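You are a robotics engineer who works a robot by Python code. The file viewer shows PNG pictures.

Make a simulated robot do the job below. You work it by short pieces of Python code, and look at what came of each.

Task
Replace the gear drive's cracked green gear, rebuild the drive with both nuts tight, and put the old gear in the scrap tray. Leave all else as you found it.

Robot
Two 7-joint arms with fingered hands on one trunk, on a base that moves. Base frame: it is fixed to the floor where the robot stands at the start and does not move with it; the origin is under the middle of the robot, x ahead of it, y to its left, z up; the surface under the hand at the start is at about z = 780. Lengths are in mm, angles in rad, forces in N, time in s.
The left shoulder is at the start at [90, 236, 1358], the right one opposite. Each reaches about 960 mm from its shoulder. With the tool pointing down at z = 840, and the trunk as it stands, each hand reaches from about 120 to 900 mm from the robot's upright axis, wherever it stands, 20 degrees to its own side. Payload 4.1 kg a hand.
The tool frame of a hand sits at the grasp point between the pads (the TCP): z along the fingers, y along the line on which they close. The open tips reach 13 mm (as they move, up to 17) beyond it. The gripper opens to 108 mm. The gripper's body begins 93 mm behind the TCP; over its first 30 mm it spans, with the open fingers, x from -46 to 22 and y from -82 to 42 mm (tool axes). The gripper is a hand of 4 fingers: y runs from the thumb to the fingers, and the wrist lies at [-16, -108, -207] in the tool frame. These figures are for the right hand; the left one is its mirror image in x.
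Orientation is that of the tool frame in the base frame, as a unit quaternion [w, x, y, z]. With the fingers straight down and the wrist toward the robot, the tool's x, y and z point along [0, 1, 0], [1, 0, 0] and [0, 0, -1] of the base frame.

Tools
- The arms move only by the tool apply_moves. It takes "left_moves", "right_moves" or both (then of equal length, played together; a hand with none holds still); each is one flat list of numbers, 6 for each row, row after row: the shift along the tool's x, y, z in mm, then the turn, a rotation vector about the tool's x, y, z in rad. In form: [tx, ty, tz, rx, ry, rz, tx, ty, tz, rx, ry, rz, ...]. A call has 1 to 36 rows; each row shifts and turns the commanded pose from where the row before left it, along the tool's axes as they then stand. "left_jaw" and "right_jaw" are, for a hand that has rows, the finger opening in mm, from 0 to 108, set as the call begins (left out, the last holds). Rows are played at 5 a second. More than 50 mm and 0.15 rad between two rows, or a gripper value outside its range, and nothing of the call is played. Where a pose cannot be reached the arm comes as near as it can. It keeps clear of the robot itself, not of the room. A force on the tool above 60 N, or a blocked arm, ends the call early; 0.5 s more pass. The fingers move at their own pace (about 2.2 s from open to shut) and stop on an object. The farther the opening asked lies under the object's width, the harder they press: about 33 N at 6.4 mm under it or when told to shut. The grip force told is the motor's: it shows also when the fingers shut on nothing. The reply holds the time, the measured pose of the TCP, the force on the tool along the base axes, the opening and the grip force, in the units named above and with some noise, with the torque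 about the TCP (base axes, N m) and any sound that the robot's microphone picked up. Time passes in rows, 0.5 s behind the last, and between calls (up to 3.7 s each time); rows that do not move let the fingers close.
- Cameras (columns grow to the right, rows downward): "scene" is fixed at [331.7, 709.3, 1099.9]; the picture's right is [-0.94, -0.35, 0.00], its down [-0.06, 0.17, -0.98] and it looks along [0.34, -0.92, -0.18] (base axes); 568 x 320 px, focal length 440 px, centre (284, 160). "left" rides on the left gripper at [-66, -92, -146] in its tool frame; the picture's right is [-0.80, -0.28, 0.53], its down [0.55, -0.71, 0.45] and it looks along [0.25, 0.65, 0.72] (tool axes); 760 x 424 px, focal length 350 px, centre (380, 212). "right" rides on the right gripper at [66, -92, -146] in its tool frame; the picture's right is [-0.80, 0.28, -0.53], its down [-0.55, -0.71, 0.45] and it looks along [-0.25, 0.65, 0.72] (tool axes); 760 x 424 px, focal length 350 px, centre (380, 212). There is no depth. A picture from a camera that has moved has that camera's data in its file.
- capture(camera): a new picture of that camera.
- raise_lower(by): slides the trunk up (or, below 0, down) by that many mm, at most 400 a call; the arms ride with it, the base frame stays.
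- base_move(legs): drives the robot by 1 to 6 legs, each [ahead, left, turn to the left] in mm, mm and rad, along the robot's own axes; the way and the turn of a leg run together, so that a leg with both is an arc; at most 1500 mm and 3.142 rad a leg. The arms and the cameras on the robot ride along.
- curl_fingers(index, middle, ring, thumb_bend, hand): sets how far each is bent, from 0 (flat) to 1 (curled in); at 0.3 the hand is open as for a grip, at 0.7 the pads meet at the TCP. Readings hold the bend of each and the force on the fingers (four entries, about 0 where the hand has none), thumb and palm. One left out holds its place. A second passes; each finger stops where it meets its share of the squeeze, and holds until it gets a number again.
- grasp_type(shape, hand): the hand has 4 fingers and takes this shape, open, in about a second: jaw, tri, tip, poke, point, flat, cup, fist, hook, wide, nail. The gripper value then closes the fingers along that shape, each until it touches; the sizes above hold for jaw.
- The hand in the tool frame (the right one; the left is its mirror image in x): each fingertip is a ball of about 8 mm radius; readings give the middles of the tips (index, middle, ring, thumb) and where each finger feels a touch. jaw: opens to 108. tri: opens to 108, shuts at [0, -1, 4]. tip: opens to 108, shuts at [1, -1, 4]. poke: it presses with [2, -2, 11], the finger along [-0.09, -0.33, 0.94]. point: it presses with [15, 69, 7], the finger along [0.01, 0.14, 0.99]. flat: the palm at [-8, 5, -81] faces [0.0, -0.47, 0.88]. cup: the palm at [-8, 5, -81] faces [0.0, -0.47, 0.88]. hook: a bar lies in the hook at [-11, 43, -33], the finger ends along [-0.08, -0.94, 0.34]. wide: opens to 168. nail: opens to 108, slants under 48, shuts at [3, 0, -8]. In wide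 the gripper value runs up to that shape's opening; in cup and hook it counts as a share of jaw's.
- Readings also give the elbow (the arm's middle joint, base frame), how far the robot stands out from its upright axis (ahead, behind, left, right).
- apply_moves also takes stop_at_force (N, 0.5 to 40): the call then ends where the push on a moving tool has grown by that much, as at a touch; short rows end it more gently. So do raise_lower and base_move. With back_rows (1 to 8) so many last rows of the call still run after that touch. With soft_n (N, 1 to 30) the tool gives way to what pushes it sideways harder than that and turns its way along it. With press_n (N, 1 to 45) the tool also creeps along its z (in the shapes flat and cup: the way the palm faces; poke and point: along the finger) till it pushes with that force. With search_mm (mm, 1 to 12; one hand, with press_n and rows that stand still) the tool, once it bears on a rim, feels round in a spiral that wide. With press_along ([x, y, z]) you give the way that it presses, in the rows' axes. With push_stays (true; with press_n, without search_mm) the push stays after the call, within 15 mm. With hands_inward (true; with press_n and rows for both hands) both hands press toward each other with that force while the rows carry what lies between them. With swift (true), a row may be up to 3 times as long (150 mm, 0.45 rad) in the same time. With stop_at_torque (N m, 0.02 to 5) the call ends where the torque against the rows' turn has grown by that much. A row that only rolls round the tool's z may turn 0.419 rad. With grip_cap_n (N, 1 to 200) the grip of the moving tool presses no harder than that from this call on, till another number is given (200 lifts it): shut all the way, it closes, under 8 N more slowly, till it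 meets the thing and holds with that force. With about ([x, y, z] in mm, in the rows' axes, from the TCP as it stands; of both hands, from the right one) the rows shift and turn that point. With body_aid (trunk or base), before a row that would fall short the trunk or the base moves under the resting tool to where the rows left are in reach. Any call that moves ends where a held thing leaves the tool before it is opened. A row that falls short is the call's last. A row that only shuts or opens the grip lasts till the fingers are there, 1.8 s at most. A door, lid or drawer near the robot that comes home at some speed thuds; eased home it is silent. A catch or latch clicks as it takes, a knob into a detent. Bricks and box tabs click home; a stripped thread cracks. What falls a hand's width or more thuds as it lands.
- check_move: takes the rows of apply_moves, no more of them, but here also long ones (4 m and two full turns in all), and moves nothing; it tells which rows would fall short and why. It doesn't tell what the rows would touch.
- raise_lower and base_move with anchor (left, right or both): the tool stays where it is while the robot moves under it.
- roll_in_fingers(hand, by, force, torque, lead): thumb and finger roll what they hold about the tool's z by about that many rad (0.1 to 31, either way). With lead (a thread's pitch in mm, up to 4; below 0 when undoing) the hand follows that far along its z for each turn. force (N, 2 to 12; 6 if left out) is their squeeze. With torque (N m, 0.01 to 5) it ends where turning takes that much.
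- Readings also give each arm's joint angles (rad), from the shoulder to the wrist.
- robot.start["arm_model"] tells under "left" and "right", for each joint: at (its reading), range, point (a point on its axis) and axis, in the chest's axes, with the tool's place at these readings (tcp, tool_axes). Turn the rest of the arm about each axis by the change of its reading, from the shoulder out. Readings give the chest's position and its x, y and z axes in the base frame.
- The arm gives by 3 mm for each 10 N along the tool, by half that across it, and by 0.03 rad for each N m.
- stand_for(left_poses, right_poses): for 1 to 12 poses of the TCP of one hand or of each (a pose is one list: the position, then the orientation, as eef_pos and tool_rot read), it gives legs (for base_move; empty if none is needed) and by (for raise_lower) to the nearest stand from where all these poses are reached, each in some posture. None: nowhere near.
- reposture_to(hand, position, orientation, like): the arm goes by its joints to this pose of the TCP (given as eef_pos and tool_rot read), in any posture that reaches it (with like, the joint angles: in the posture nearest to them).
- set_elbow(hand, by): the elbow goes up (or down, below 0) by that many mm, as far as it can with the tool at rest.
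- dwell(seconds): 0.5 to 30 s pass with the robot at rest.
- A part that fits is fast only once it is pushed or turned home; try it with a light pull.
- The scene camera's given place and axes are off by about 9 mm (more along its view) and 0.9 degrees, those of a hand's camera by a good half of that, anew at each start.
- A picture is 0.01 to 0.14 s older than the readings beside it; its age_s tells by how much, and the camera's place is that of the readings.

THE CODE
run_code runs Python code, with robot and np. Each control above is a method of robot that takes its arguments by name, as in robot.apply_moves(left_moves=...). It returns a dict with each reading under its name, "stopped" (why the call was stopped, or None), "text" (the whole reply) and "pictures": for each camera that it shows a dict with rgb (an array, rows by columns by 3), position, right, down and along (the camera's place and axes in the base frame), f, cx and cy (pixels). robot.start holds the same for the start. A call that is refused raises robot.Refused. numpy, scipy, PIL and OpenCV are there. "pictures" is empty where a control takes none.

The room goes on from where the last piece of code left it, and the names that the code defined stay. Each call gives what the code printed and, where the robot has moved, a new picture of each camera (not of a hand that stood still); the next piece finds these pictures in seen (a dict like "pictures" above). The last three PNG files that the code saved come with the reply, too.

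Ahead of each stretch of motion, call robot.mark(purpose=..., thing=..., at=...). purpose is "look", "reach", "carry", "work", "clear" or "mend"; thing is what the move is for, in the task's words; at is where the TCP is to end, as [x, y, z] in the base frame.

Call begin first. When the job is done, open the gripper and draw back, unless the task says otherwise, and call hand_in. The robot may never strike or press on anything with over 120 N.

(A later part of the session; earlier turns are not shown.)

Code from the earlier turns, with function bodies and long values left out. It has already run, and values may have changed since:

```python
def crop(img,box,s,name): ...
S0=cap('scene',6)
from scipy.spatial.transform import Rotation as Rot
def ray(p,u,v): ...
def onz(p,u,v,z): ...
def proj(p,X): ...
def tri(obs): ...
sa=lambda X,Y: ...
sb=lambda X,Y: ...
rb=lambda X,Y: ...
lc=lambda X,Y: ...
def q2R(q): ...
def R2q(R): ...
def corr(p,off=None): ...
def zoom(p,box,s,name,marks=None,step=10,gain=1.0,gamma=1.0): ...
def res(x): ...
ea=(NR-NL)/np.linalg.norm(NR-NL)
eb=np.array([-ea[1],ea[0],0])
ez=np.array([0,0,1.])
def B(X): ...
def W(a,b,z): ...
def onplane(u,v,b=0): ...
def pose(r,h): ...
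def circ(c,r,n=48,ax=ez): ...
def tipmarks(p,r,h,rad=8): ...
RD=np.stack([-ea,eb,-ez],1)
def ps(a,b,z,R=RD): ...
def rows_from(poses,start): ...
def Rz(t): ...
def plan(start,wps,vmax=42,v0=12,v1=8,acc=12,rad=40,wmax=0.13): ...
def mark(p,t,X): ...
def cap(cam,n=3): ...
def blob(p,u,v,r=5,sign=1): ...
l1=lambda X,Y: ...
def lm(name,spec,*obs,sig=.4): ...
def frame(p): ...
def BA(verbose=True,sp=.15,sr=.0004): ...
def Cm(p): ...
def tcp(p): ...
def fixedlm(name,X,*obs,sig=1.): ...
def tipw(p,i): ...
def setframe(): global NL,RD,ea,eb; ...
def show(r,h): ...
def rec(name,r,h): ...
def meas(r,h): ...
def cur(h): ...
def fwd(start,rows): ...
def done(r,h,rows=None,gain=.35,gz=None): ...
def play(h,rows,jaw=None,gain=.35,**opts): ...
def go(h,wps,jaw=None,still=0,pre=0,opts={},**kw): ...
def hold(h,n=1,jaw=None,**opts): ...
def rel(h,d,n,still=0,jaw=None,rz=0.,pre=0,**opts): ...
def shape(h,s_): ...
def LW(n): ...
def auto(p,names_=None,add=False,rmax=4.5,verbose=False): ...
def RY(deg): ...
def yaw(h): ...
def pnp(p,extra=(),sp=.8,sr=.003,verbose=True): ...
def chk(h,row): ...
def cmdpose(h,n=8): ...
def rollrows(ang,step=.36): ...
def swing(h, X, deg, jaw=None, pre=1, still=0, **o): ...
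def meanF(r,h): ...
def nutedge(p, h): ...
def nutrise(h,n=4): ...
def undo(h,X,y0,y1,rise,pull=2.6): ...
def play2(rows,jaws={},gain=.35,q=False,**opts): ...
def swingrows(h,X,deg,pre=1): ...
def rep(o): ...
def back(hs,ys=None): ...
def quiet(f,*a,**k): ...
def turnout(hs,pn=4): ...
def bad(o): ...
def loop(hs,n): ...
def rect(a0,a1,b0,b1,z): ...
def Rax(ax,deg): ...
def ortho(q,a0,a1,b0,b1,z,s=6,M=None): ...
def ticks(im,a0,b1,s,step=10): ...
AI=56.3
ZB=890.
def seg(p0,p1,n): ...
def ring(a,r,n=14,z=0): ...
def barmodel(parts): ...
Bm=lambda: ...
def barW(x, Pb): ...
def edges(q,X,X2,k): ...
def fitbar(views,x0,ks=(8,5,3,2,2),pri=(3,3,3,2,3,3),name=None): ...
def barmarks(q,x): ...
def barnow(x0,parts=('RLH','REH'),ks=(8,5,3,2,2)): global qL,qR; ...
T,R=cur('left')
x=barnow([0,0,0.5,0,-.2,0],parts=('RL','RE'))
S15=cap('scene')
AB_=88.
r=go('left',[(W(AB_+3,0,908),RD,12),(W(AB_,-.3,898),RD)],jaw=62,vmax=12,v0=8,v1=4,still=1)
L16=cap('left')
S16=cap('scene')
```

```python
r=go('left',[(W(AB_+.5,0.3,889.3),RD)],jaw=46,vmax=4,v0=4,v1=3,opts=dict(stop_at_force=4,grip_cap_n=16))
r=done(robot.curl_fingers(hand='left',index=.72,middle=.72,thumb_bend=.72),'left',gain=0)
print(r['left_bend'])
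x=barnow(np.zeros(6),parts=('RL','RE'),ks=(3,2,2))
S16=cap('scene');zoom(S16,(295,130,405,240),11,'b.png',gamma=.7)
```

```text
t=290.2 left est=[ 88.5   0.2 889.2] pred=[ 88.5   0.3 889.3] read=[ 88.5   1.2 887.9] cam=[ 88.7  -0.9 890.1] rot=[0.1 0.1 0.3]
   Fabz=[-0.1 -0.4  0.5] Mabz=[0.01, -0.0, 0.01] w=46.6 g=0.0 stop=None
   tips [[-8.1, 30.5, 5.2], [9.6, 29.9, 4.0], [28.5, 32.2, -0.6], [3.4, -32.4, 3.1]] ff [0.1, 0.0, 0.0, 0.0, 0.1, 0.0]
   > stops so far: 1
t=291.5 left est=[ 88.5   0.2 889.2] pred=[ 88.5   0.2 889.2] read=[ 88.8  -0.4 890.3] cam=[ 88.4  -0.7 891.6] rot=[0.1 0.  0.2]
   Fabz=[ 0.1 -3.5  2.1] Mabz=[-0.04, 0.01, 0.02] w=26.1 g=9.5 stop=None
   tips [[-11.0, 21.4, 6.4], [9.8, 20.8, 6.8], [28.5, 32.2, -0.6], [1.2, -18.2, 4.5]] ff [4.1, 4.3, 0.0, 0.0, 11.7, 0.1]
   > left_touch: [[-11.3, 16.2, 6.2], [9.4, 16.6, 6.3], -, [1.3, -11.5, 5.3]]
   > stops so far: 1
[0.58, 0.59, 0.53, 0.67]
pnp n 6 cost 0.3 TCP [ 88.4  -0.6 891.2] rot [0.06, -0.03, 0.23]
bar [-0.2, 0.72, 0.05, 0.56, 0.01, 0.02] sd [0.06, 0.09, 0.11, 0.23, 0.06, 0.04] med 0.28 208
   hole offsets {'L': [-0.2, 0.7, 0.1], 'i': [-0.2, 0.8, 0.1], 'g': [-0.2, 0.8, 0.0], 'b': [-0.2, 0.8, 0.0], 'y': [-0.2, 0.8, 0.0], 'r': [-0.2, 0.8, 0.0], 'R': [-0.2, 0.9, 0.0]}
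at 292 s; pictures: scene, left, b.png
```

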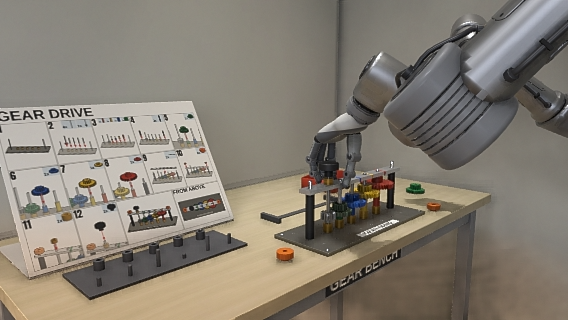

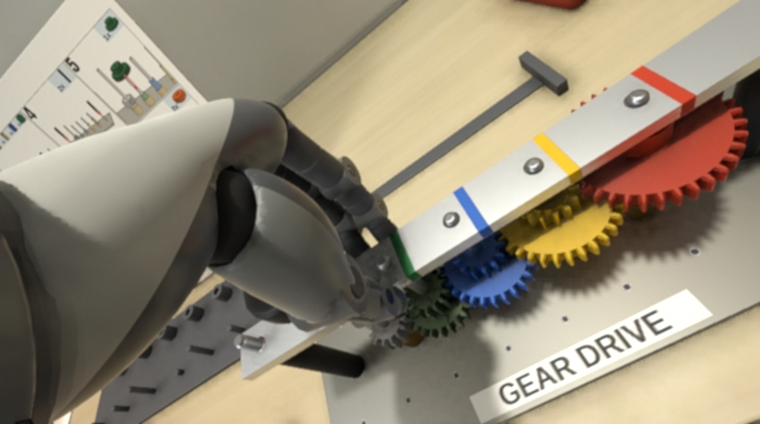

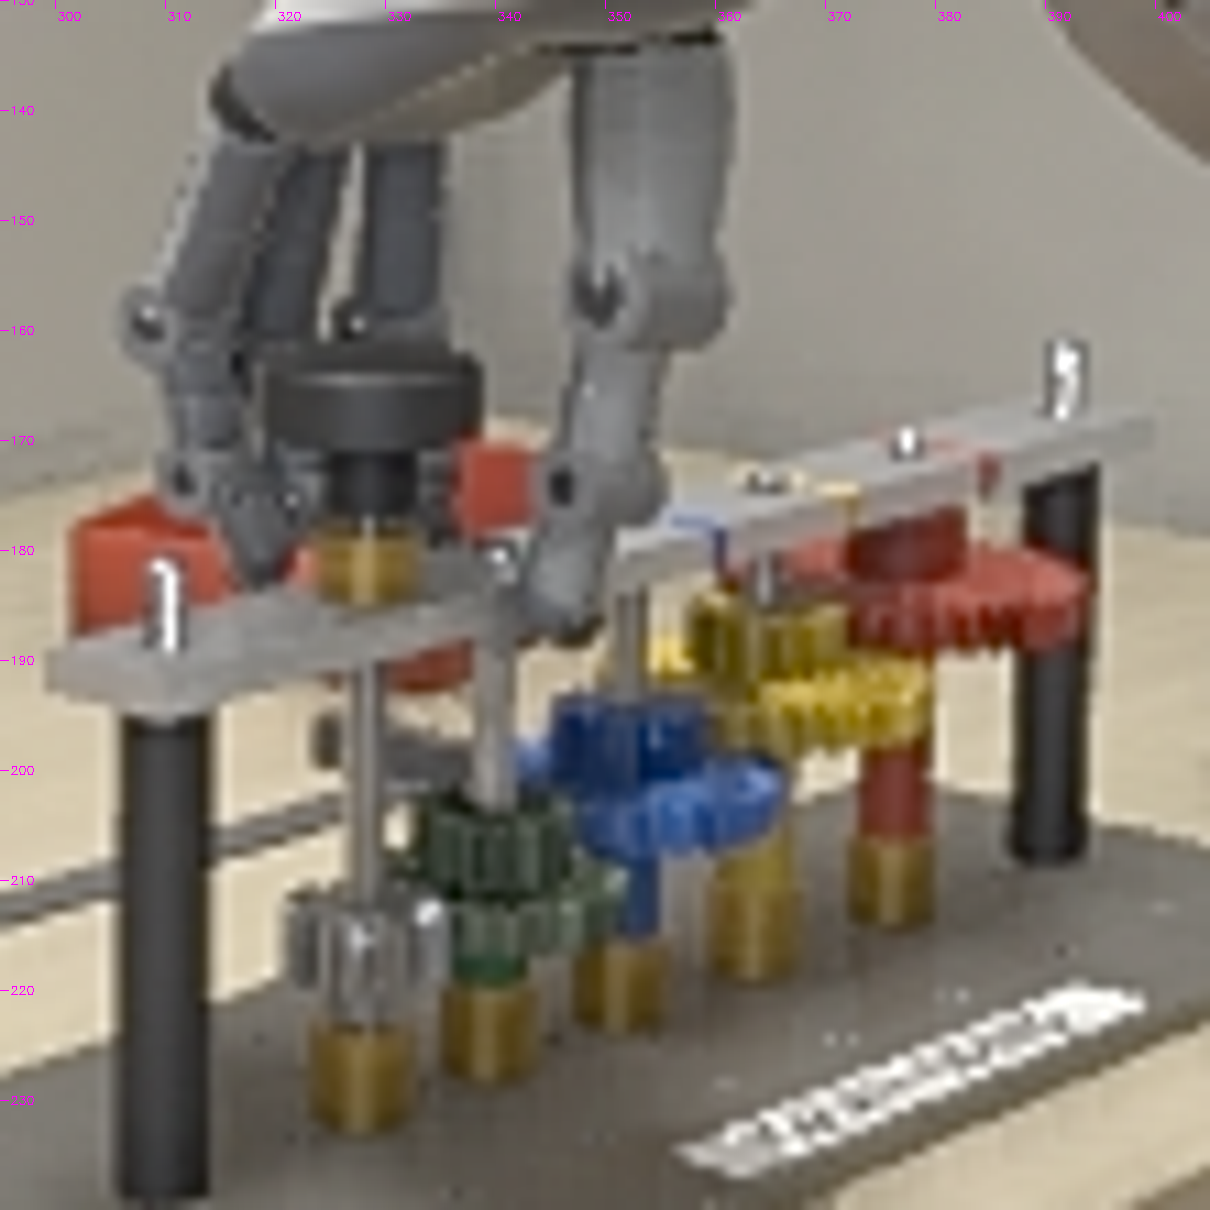

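```python
r=rel('left',-eb*1.6+ez*.6,1,gain=0,grip_cap_n=27)
r=done(robot.curl_fingers(hand='left',index=.75,middle=.75,thumb_bend=.75),'left',gain=0)
print(r['left_bend'])
x=barnow(np.zeros(6),parts=('RL','RE'),ks=(3,2,2))
```

```text
t=292.0 left est=[ 88.5  -1.4 889.8] pred=[ 88.5  -1.4 889.8] read=[ 88.6  -1.  890.6] cam=[ 88.4  -1.3 891.8] rot=[0.1 0.  0.2]
   Fabz=[ 0.2 -0.8  0.8] Mabz=[-0.03, -0.0, 0.04] w=26.1 g=10.8 stop=None
   tips [[-11.4, 22.4, 6.0], [8.5, 21.9, 5.4], [28.5, 32.2, -0.6], [1.2, -18.2, 4.5]] ff [5.0, 5.3, 0.1, 0.0, 11.2, 0.0]
   > left_touch: [[-11.1, 16.6, 5.3], [9.4, 16.3, 6.1], -, [1.2, -11.4, 5.0]]
   > stops so far: 1
t=292.9 left est=[ 88.5  -1.4 889.8] pred=[ 88.5  -1.4 889.8] read=[ 88.9  -1.5 890.8] cam=[ 88.5  -1.9 891.8] rot=[0.  0.1 0.2]
   Fabz=[-0.5 -2.1  2.4] Mabz=[0.04, 0.01, 0.01] w=25.6 g=15.7 stop=None
   tips [[-12.1, 22.1, 7.1], [9.5, 21.8, 7.4], [28.5, 32.2, -0.6], [-0.5, -17.0, 4.6]] ff [6.0, 8.3, 0.0, 0.0, 17.0, 0.1]
   > left_touch: [[-12.1, 17.0, 7.2], [8.7, 16.9, 7.0], -, [0.4, -11.5, 5.7]]
   > stops so far: 1
[0.56, 0.57, 0.53, 0.68]
pnp n 6 cost 0.1 TCP [ 88.3  -1.8 891.9] rot [0.05, 0.06, 0.22]
bar [-0.04, 0.89, 0.16, -1.74, 0.07, 0.02] sd [0.06, 0.11, 0.15, 0.22, 0.07, 0.05] med 0.35 210
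   hole offsets {'L': [-0.0, 0.7, 0.3], 'i': [-0.0, 0.7, 0.2], 'g': [-0.0, 0.7, 0.2], 'b': [-0.0, 0.7, 0.1], 'y': [-0.0, 0.7, 0.1], 'r': [-0.0, 0.7, -0.0], 'R': [-0.0, 0.8, -0.1]}
at 293 s; pictures: scene
```

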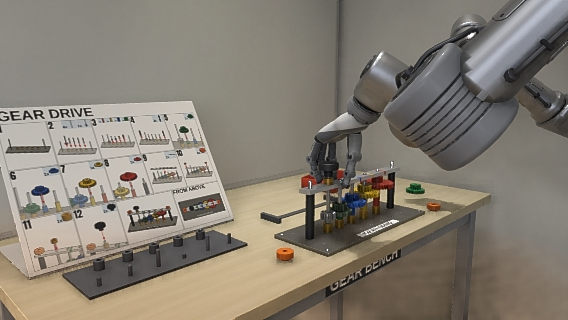

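```python
mark('carry','top bar',W(-230,-10,1000))
r=rel('left',ez*11-eb*1.2,4,still=3,gain=0,stop_at_force=8);print(meanF(r,'left'))
x=barnow([0,0,9,-2,0,0],parts=('RLH','REH'),ks=(12,8,5,3,2,2))
S16=cap('scene');zoom(S16,(295,130,405,240),11,'b.png',gamma=.7)
```

```text
t=294.5 left est=[ 88.5  -2.6 900.8] pred=[ 88.5  -2.6 900.8] read=[ 88.4  -2.7 899.6] cam=[ 88.1  -1.9 900.6] rot=[ 0.1 -0.   0.2]
   Fabz=[ 0.1 -1.7 -1.7] Mabz=[-0.0, -0.04, -0.02] w=25.4 g=15.7 stop=None
   tips [[-11.4, 22.0, 7.8], [8.9, 22.4, 8.5], [28.5, 32.2, -0.6], [0.0, -16.1, 5.1]] ff [6.9, 8.2, 0.0, 0.0, 16.0, 0.0]
   > left_touch: [[-10.9, 16.9, 6.1], [9.6, 17.1, 7.4], -, [-0.2, -10.5, 5.0]]
   > stops so far: 1
[ 0.1 -0.4 -2.3]
pnp n 6 cost 0.4 TCP [ 88.   -2.1 901.2] rot [0.1, -0.05, 0.24]
bar [-0.34, -1.26, 8.52, 17.75, -2.6, 0.88] sd [0.08, 0.17, 0.24, 0.7, 0.12, 0.06] med 0.95 220
   hole offsets {'L': [0.1, -0.1, 4.1], 'i': [-0.0, 0.4, 6.8], 'g': [-0.1, 0.7, 8.6], 'b': [-0.1, 1.0, 10.6], 'y': [-0.2, 1.4, 12.7], 'r': [-0.2, 1.8, 15.1], 'R': [-0.3, 2.3, 18.0]}
at 295 s; pictures: scene, left, b.png
```

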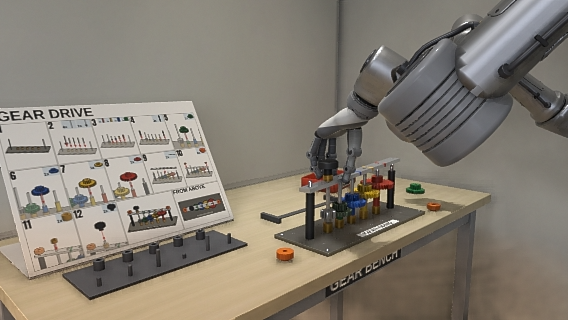

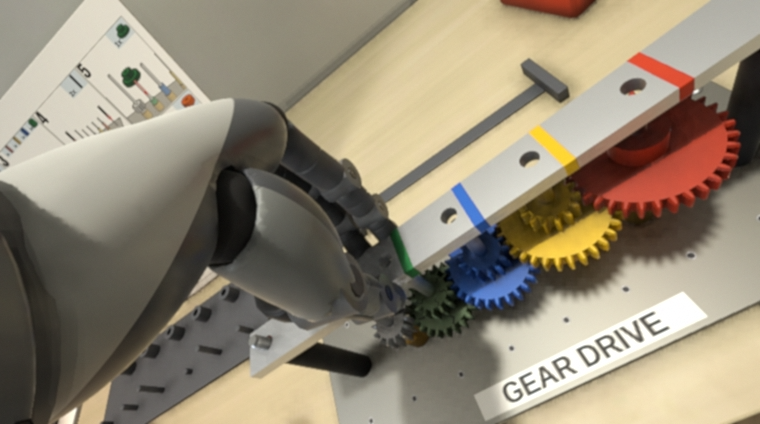

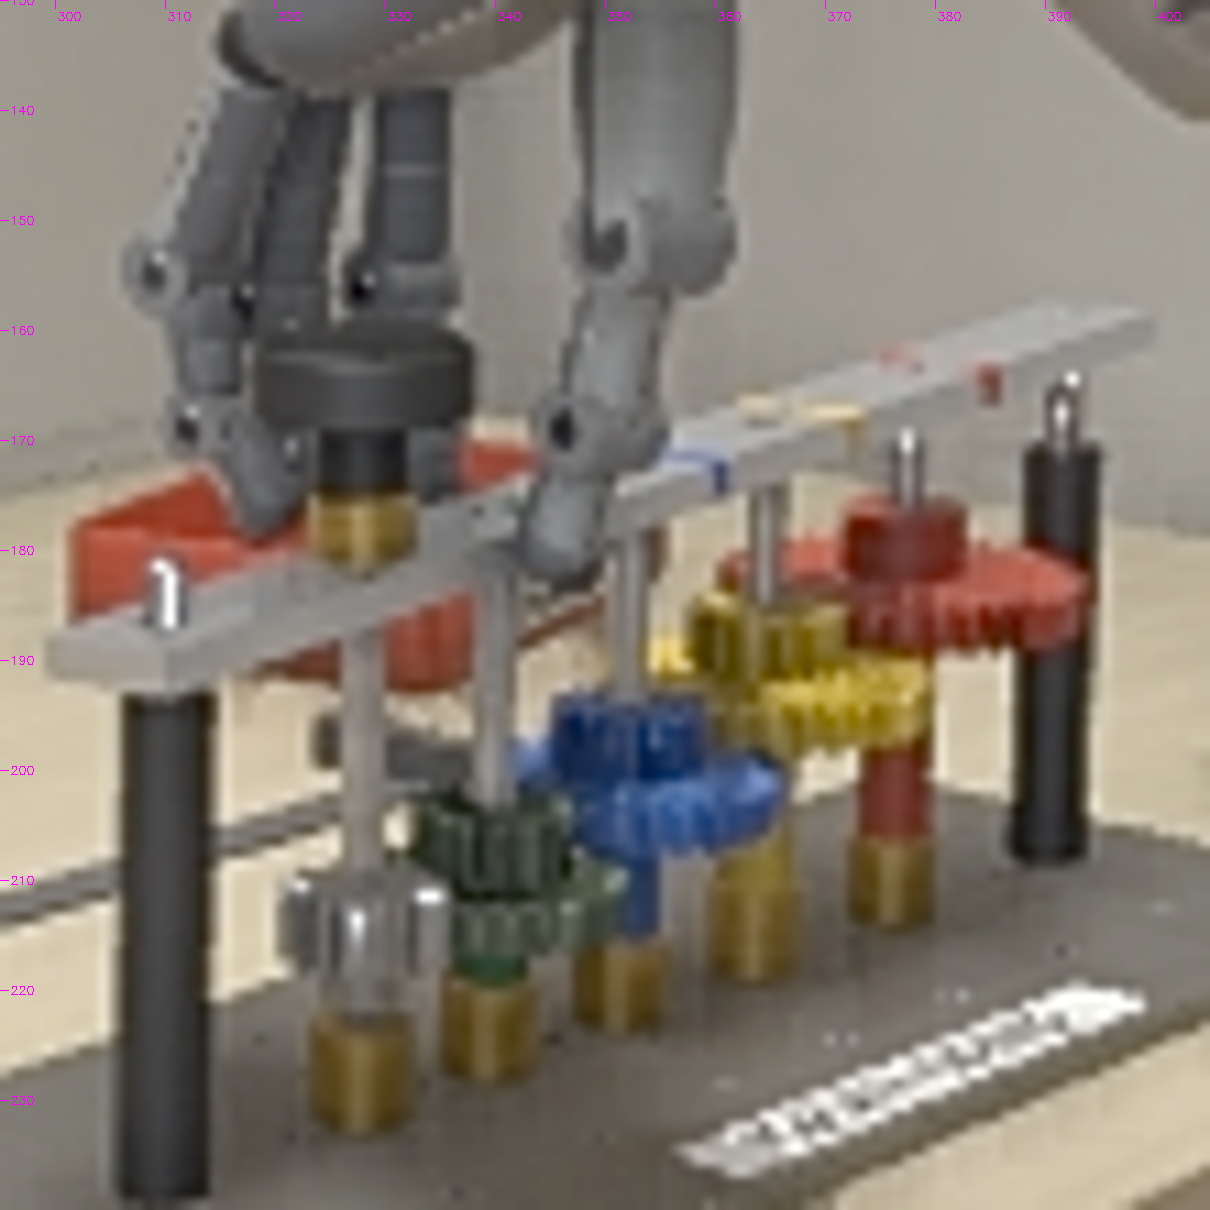

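```python
for x0 in ([0,0,8.5,-3,-2.8,0.3],[0,0.5,8.5,3,-2.8,0.3]):
    x=fitbar([(qL,'RLH'),(qR,'REH')],x0,ks=(4,3,2,2))
zoom(qL,(200,0,760,424),2.5,'a.png',barmarks(qL,x),step=20);zoom(qR,(0,100,300,340),4,'b.png',barmarks(qR,x),step=20)
```

```text
bar [-0.42, 1.18, 9.5, -3.19, -3.24, -0.02] sd [0.04, 0.1, 0.13, 0.19, 0.06, 0.05] med 0.24 243
   hole offsets {'L': [0.1, 0.7, 3.9], 'i': [0.0, 0.8, 7.0], 'g': [-0.0, 0.8, 9.2], 'b': [-0.1, 0.9, 11.6], 'y': [-0.2, 0.9, 14.2], 'r': [-0.3, 1.0, 17.0], 'R': [-0.4, 1.1, 20.5]}
bar [-0.42, 1.18, 9.5, -3.19, -3.24, -0.02] sd [0.04, 0.1, 0.13, 0.19, 0.06, 0.05] med 0.24 243
   hole offsets {'L': [0.1, 0.7, 3.9], 'i': [0.0, 0.8, 7.0], 'g': [-0.0, 0.8, 9.2], 'b': [-0.1, 0.9, 11.6], 'y': [-0.2, 0.9, 14.2], 'r': [-0.3, 1.0, 17.0], 'R': [-0.4, 1.1, 20.5]}
at 295 s; pictures: a.png, b.png
```

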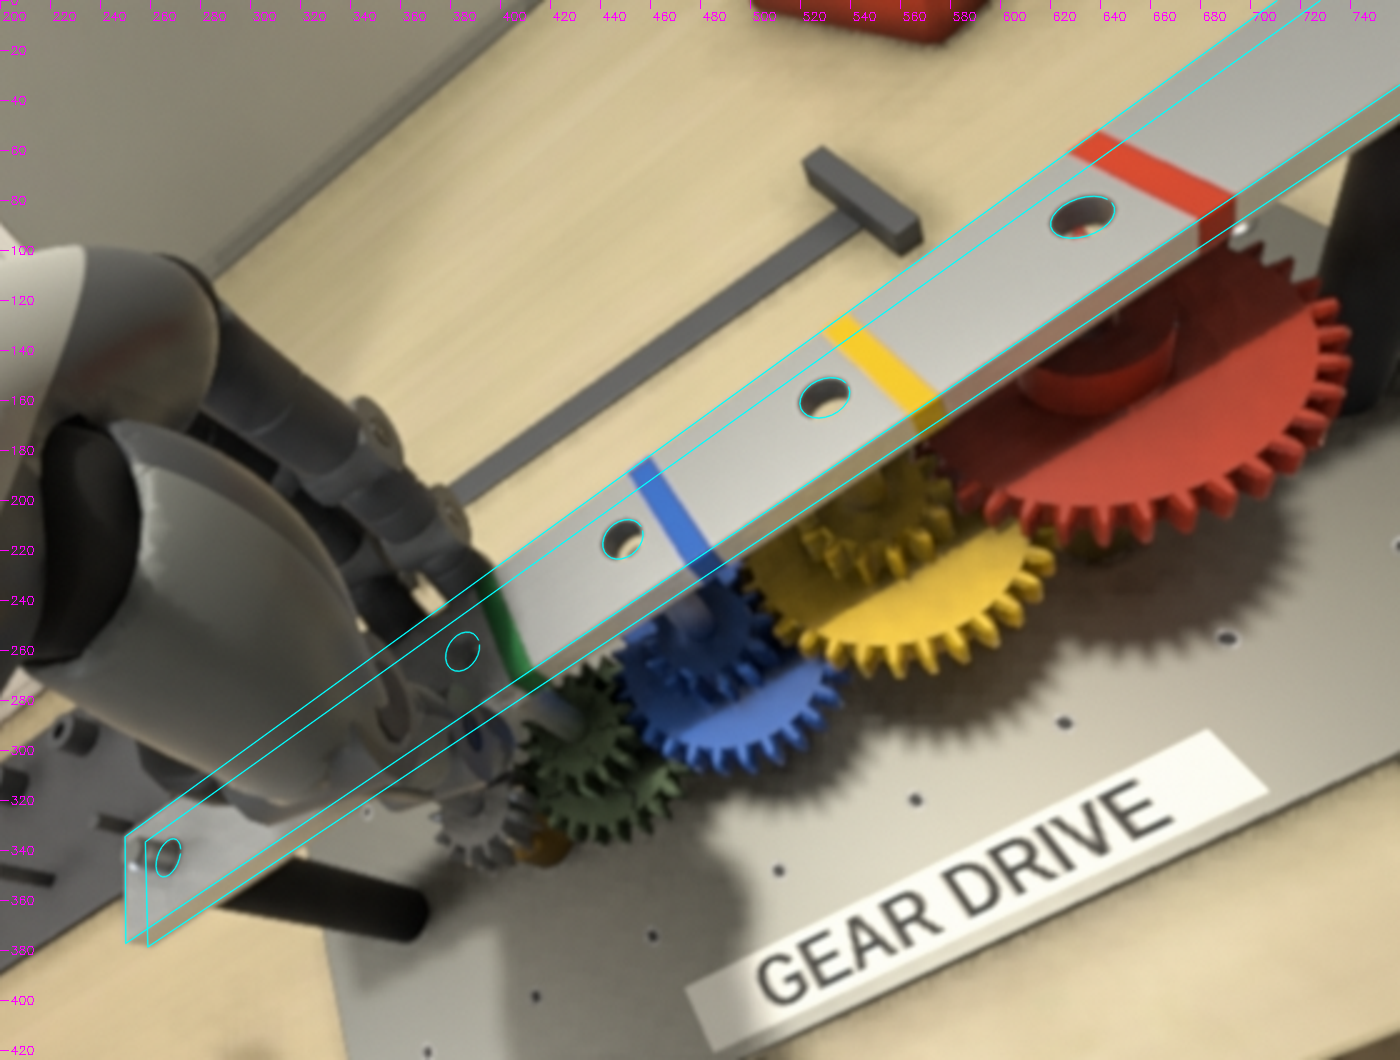

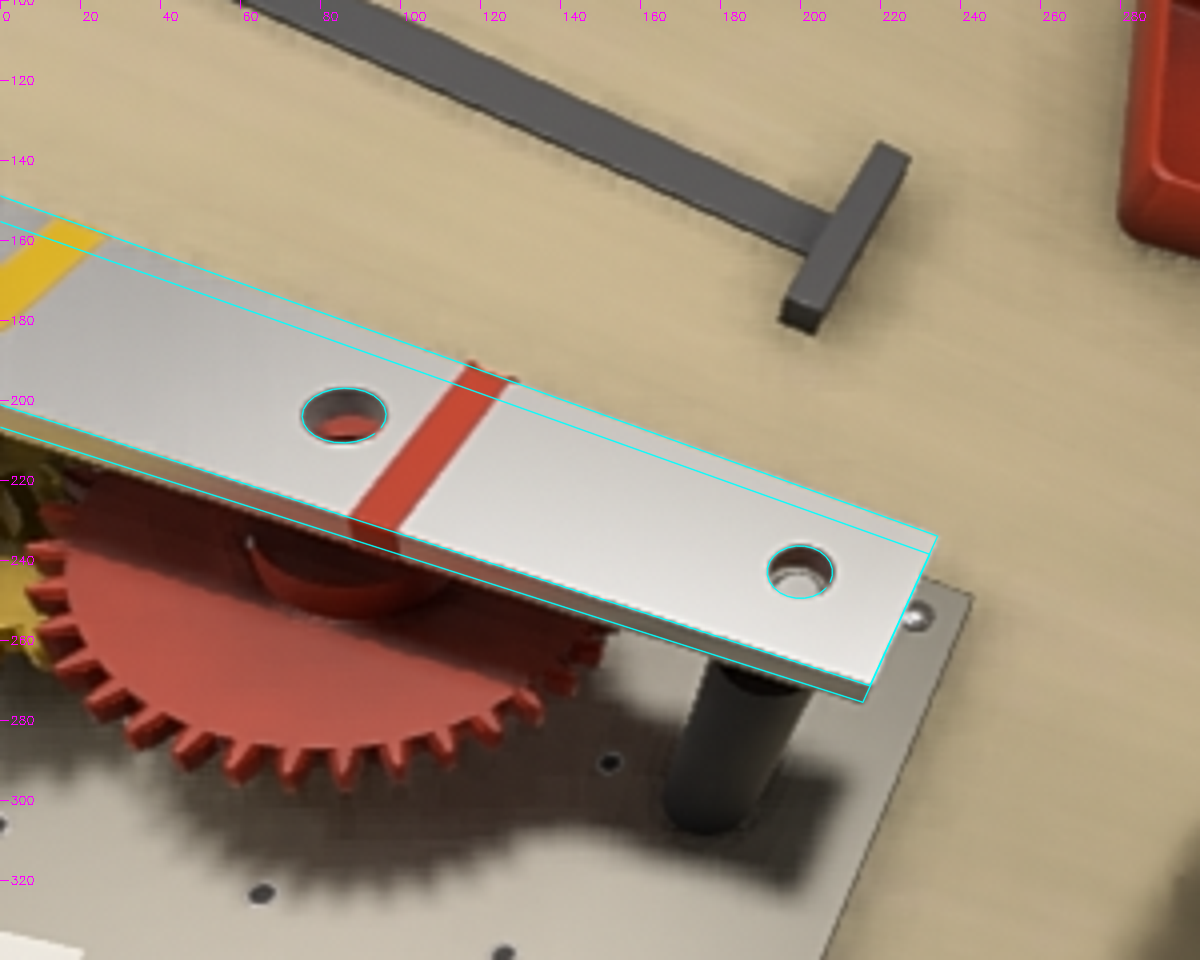

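```python
T,R=cur('left')
r=go('left',[(T-eb*1.1+ez*6+ea*.3,Rax(ea,2.5)@Rax(eb,3)@R)],vmax=2.5,v0=2.5,v1=2.5,wmax=.025,still=3,opts=dict(gain=0,stop_at_force=6));print(meanF(r,'left'))
x=barnow(x+[0,-.8,6,2,2,0],ks=(6,4,3,2,2))
S16=cap('scene');zoom(S16,(295,130,405,240),11,'b.png',gamma=.7)
```

```text
t=295.9 left est=[ 88.8  -3.7 906.8] pred=[ 88.8  -3.7 906.8] read=[ 89.3  -2.7 905.9] cam=[ 90.1  -3.9 908. ] rot=[-2.6  2.7  0.3]
   Fabz=[ 0.2  0.4 -2.1] Mabz=[-0.05, -0.02, -0.04] w=25.3 g=15.5 stop=None
   tips [[-11.2, 22.4, 6.9], [8.9, 23.1, 7.9], [28.5, 32.2, -0.6], [0.0, -16.1, 5.1]] ff [7.1, 8.4, 0.0, 0.0, 15.4, 0.1]
   > left_touch: [[-11.5, 17.2, 6.6], [9.3, 17.9, 7.4], -, [0.1, -10.2, 5.2]]
   > stops so far: 1
[-0.3  0.1 -1.6]
pnp n 3 cost 1.1 TCP [ 89.3  -3.2 907.8] rot [-2.64, 2.82, 0.18]
bar [0.64, 0.21, 15.83, -0.49, -0.94, -0.06] sd [0.04, 0.09, 0.09, 0.19, 0.04, 0.04] med 0.3 242
   hole offsets {'L': [0.8, 0.2, 14.2], 'i': [0.8, 0.2, 15.1], 'g': [0.7, 0.2, 15.7], 'b': [0.7, 0.1, 16.4], 'y': [0.7, 0.1, 17.2], 'r': [0.7, 0.0, 18.0], 'R': [0.7, -0.0, 19.0]}
at 296 s; pictures: scene, left, b.png
```

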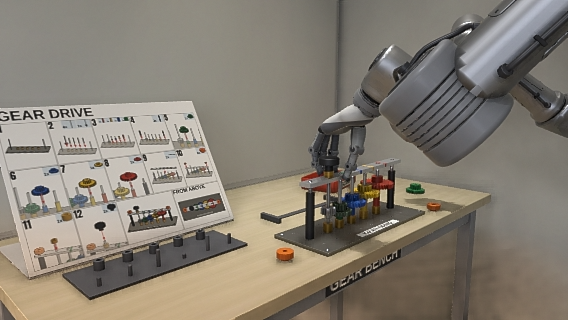

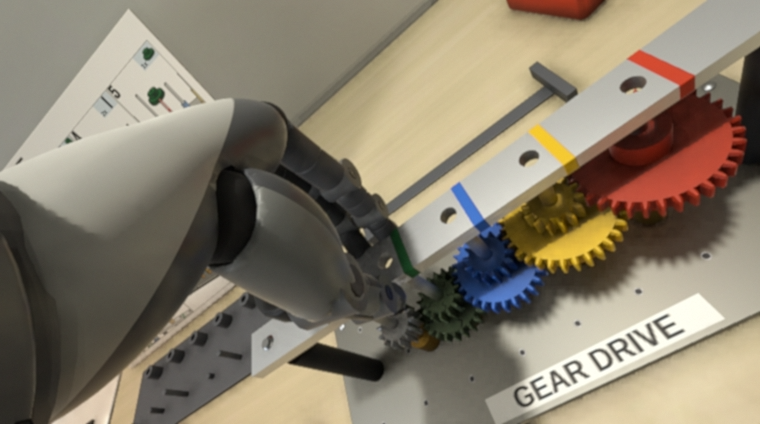

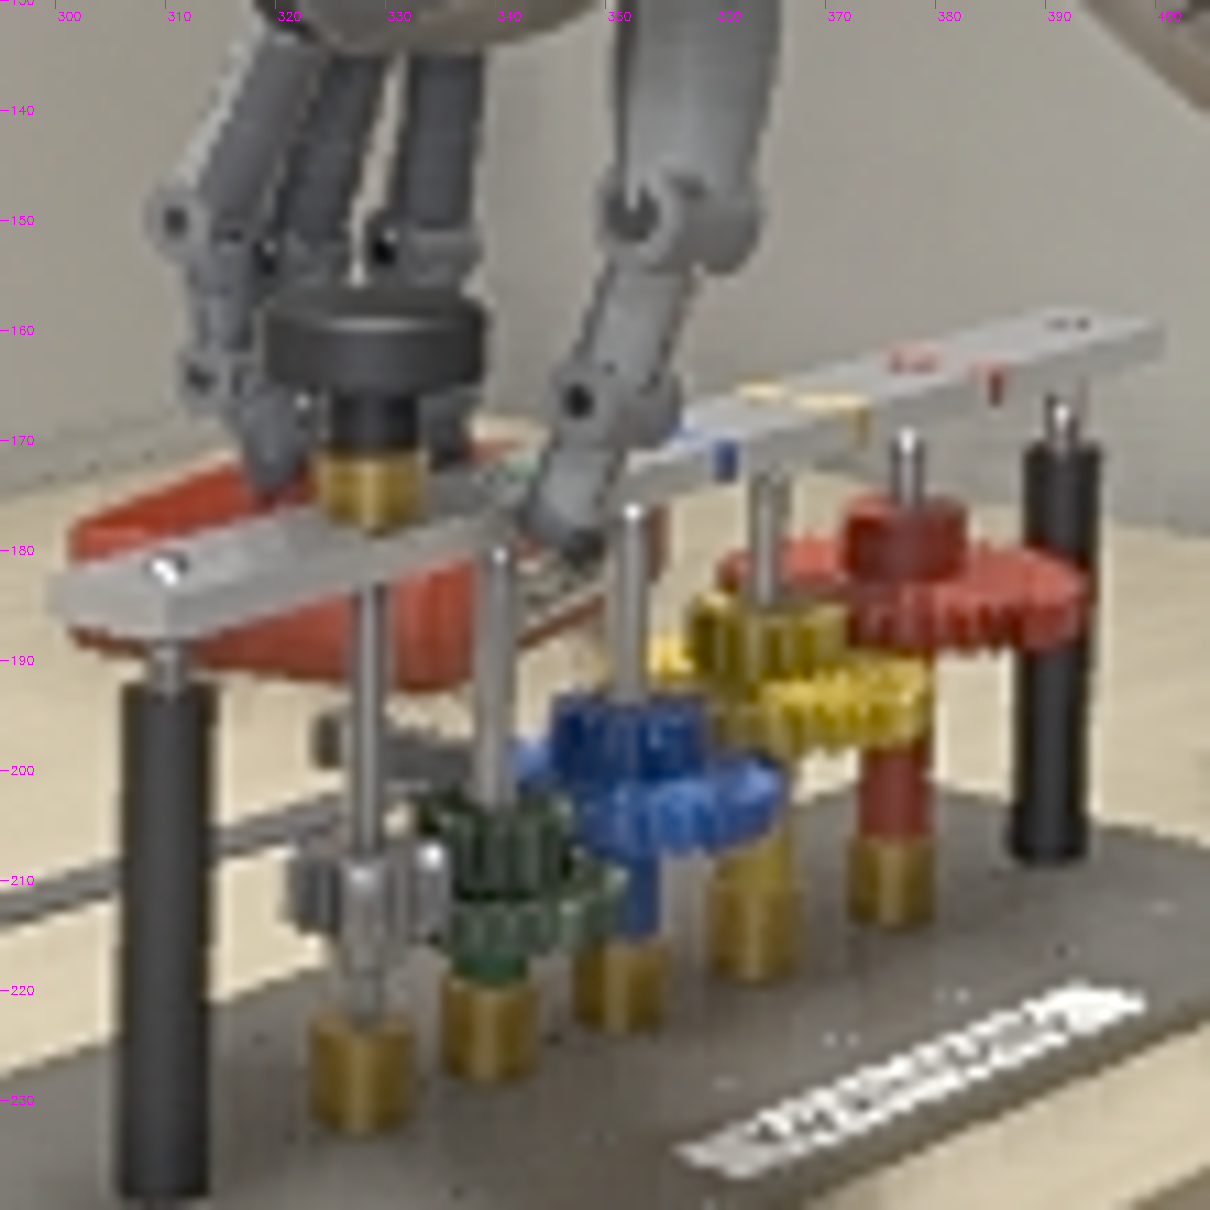

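```python
def inhand(x,q):
    # bar pose relative to the hand, as the angles of the bar if the hand were level
    Rb=Bm()@Rot.from_rotvec(np.radians(x[3:])).as_matrix();T,R=q['T'],q['R']
    Rrel=R.T@Rb;prel=R.T@(barW(x,[100,0,0])-T)
    print('   in hand: p',prel.round(2),'ang',np.degrees(Rot.from_matrix(Bm().T@RD@Rrel).as_rotvec()).round(2).tolist());return prel,Rrel
IH0=inhand(x,qL)
T,R=cur('left')
r=go('left',[(T+ez*20-ea*.5,Rax(eb,1)@R)],vmax=5,v0=3,v1=4,still=3,opts=dict(gain=0,stop_at_force=6));print(meanF(r,'left'))
x=barnow(x+[-.5,0,20,0,.7,0],ks=(6,4,3,2,2));IH1=inhand(x,qL)
S16=cap('scene');zoom(S16,(295,130,405,240),11,'b.png',gamma=.7)
```

```text
in hand: p [-11.4   3.4   1.6] ang [-3.14, -3.76, 0.13]
t=297.7 left est=[ 88.3  -3.7 926.8] pred=[ 88.3  -3.7 926.8] read=[ 88.7  -4.4 926.6] cam=[ 88.1  -3.7 927.9] rot=[-2.5  4.   0.2]
   Fabz=[-0.6 -0.5 -1.7] Mabz=[-0.01, -0.08, -0.01] w=25.3 g=15.4 stop=None
   tips [[-11.2, 22.4, 6.9], [8.9, 23.1, 7.9], [28.5, 32.2, -0.6], [0.0, -16.1, 5.1]] ff [7.3, 8.3, 0.1, 0.0, 15.3, 0.0]
   > left_touch: [[-11.4, 17.9, 6.9], [8.8, 18.2, 7.3], -, [0.1, -10.4, 4.8]]
   > stops so far: 1
[-0.1  0.  -1.4]
pnp n 5 cost 0.7 TCP [ 87.9  -3.9 927.8] rot [-2.34, 4.04, 0.16]
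bar [-0.77, -0.44, 35.78, -0.86, -0.56, -0.09] sd [0.05, 0.1, 0.1, 0.23, 0.05, 0.04] med 0.4 236
   hole offsets {'L': [-0.7, -0.4, 34.8], 'i': [-0.7, -0.5, 35.4], 'g': [-0.7, -0.5, 35.7], 'b': [-0.7, -0.6, 36.1], 'y': [-0.7, -0.7, 36.6], 'r': [-0.7, -0.7, 37.1], 'R': [-0.7, -0.8, 37.7]}
   in hand: p [-11.4   3.4   1.3] ang [-3.19, -4.61, 0.05]
at 298 s; pictures: scene, left, b.png
```

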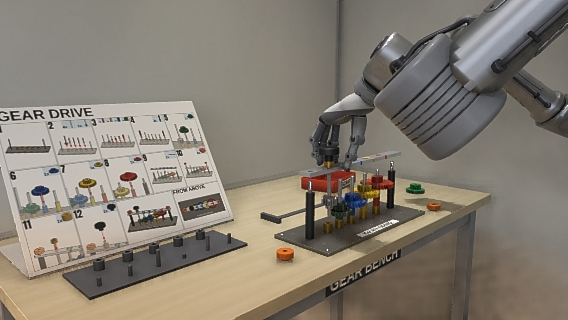

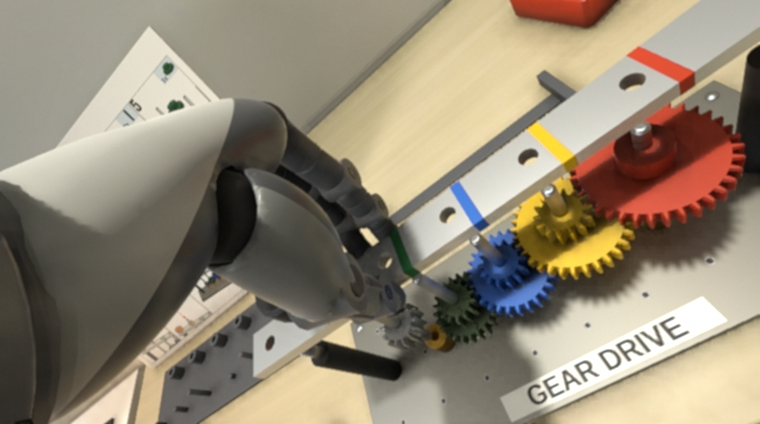

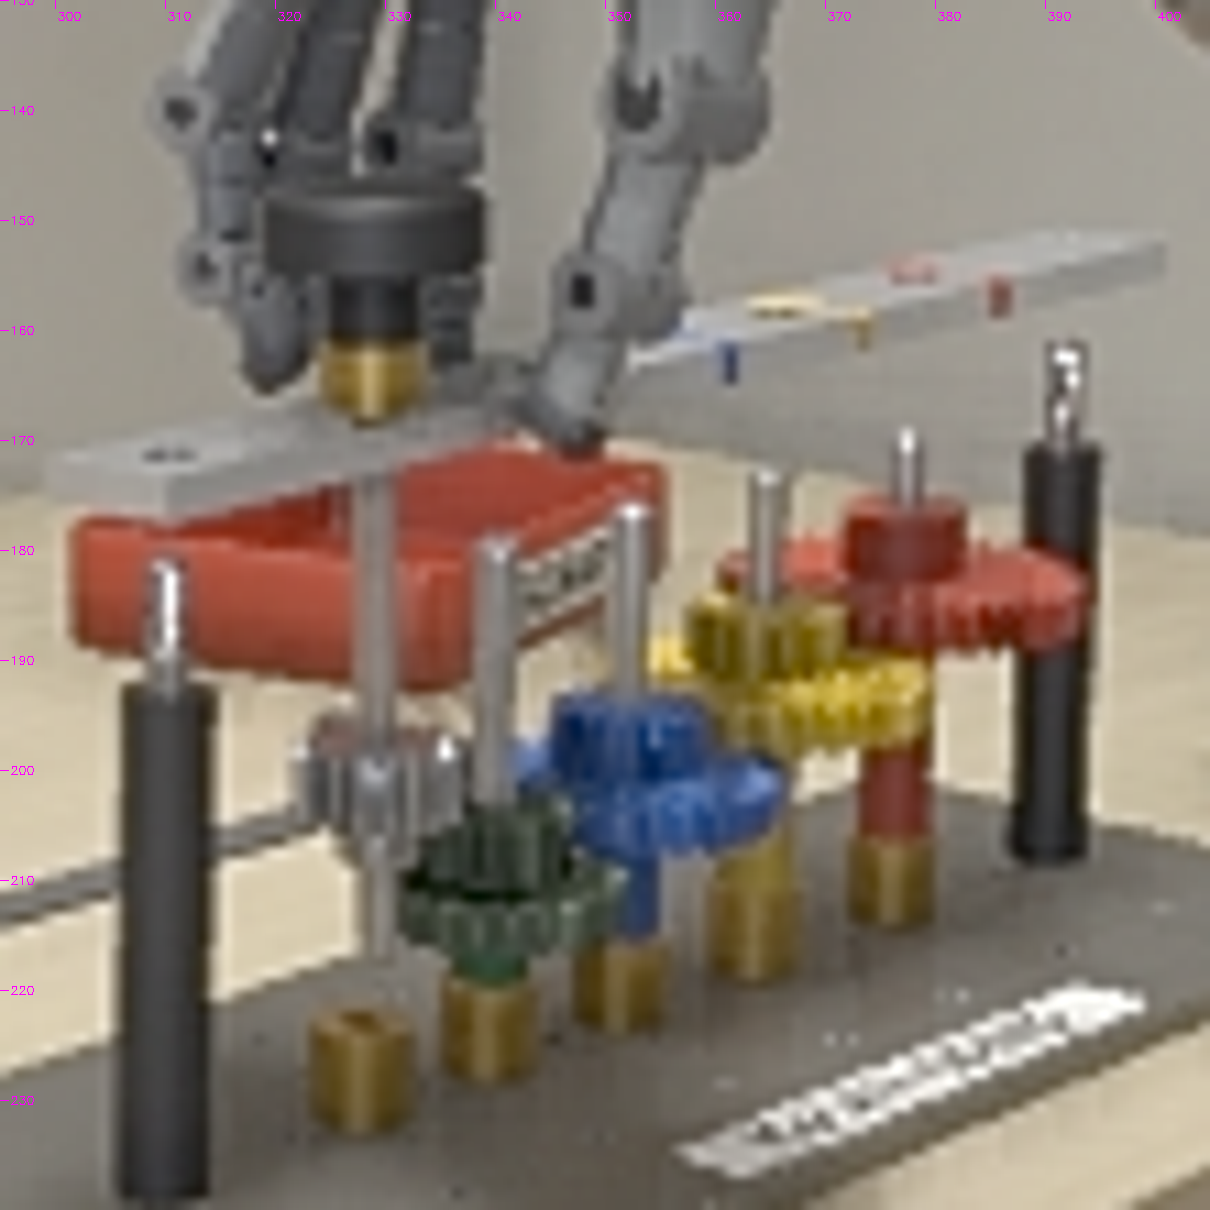

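```python
T,R=cur('left');RB=Rax(ea,.8)@Rax(eb,1.5)@R
PK=(-200,-20)
mark('carry','top bar',W(*PK,890))
wps=[(W(80,-70,950),RB,35),(W(-110,-70,950),Rax(ez,-20)@RB,60),(W(*PK,935),Rax(ez,-40)@RB,20),(W(*PK,903),Rax(ez,-40)@RB)]
print(robot.check_move(left_moves=rows_from([w[:2] for w in wps],(T,R)))['text'])
r=go('left',wps,vmax=30,v0=5,v1=4,acc=6,wmax=.09,opts=dict(gain=.2))
def barfromhand(IH,T,R):
    Rb=R@IH[1];p=T+R@IH[0]
    return np.r_[B(p)-[100,0,ZB],np.degrees(Rot.from_matrix(Bm().T@Rb).as_rotvec())]
qL=pnp(cap('left'));x0=barfromhand(IH1,qL['T'],qL['R'])
x=fitbar([(qL,'RLH')],x0,ks=(8,6,4,3,2,2));IH2=inhand(x,qL)
zoom(qL,(200,0,760,424),2.5,'a.png',barmarks(qL,x),step=20)
```

```text
every row is in reach
left fingertips at the last pose, as now bent (base frame): [[646.0, 74.0, 895.0], [664.0, 83.0, 896.0], [684.0, 83.0, 906.0], [639.0, 114.0, 896.0]]
t=301.6 left est=[-200.1  -20.1  902.9] pred=[-200.  -20.  903.] read=[-200.2  -20.8  901.8] cam=[-200.5  -20.6  903.4] rot=[-5.   3.9 39.8]
   Fabz=[-0.5 -0.2 -1.9] Mabz=[-0.01, -0.04, -0.02] w=25.3 g=15.8 stop=None
   tips [[-11.2, 22.4, 6.9], [8.9, 23.1, 7.9], [28.5, 32.2, -0.6], [0.0, -16.1, 5.1]] ff [7.2, 8.3, 0.0, 0.0, 15.5, 0.1]
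   > left_touch: [[-10.8, 17.9, 6.8], [8.9, 18.7, 7.1], -, [0.8, -10.4, 4.7]]
   > stops so far: 1
pnp n 2 cost 0.9 TCP [-200.1  -19.8  903.1] rot [-5.08, 4.03, 39.84]
bar [-289.94, -24.94, 12.34, -0.35, -0.24, -39.53] sd [0.11, 0.1, 0.14, 0.23, 0.09, 0.07] med 0.3 149
   hole offsets {'L': [-267.0, 38.7, 11.8], 'i': [-279.9, 2.8, 12.1], 'g': [-288.6, -21.4, 12.3], 'b': [-298.3, -48.4, 12.6], 'y': [-308.9, -77.8, 12.8], 'r': [-320.4, -109.7, 13.1], 'R': [-334.5, -148.9, 13.5]}
   in hand: p [-11.2   2.5  -0.1] ang [-3.59, -5.73, 0.34]
at 302 s; pictures: scene, left, a.png
```

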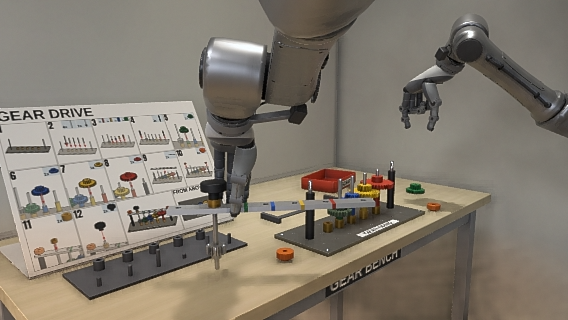

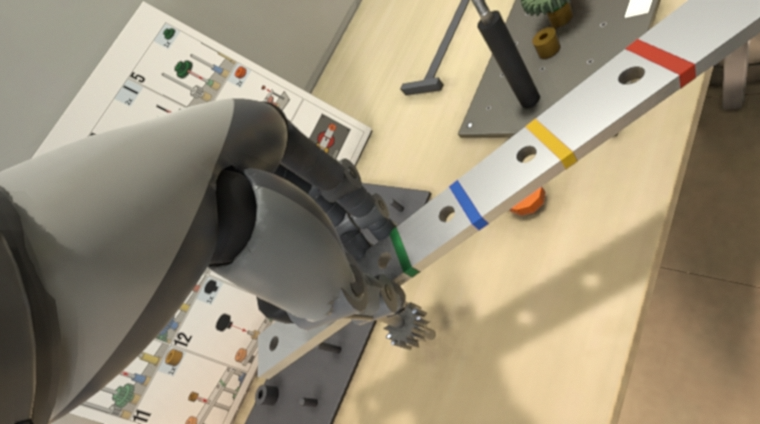

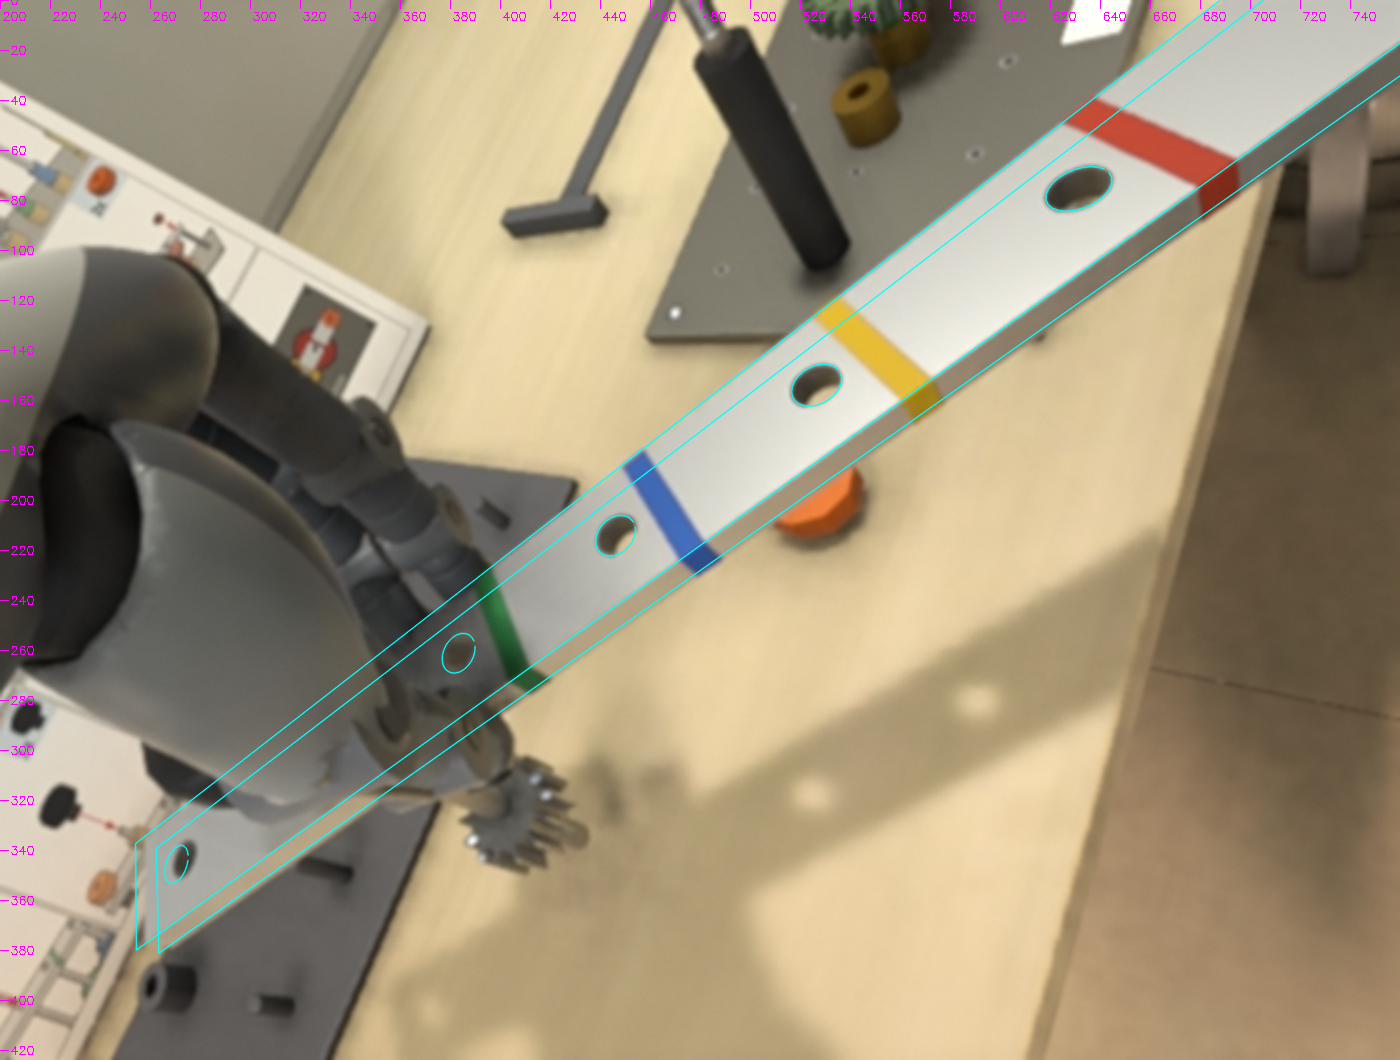

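```python
S17=cap('scene',5);Sc=corr(S0)
X=barW(x,[AI,0,0]);u,v=proj(Sc,X-ez*100)
zoom(S17,(int(u)-30,int(v)-95,int(u)+30,int(v)+15),10,'a.png',[proj(Sc,X+ez*d) for d in (0,-90,-100,-110)]+[proj(Sc,X*[1,1,0]+ez*782.5)],gamma=.8);print(B(X))
```

```text
[-223.6    2.9  902.1]
at 302 s; pictures: a.png
```

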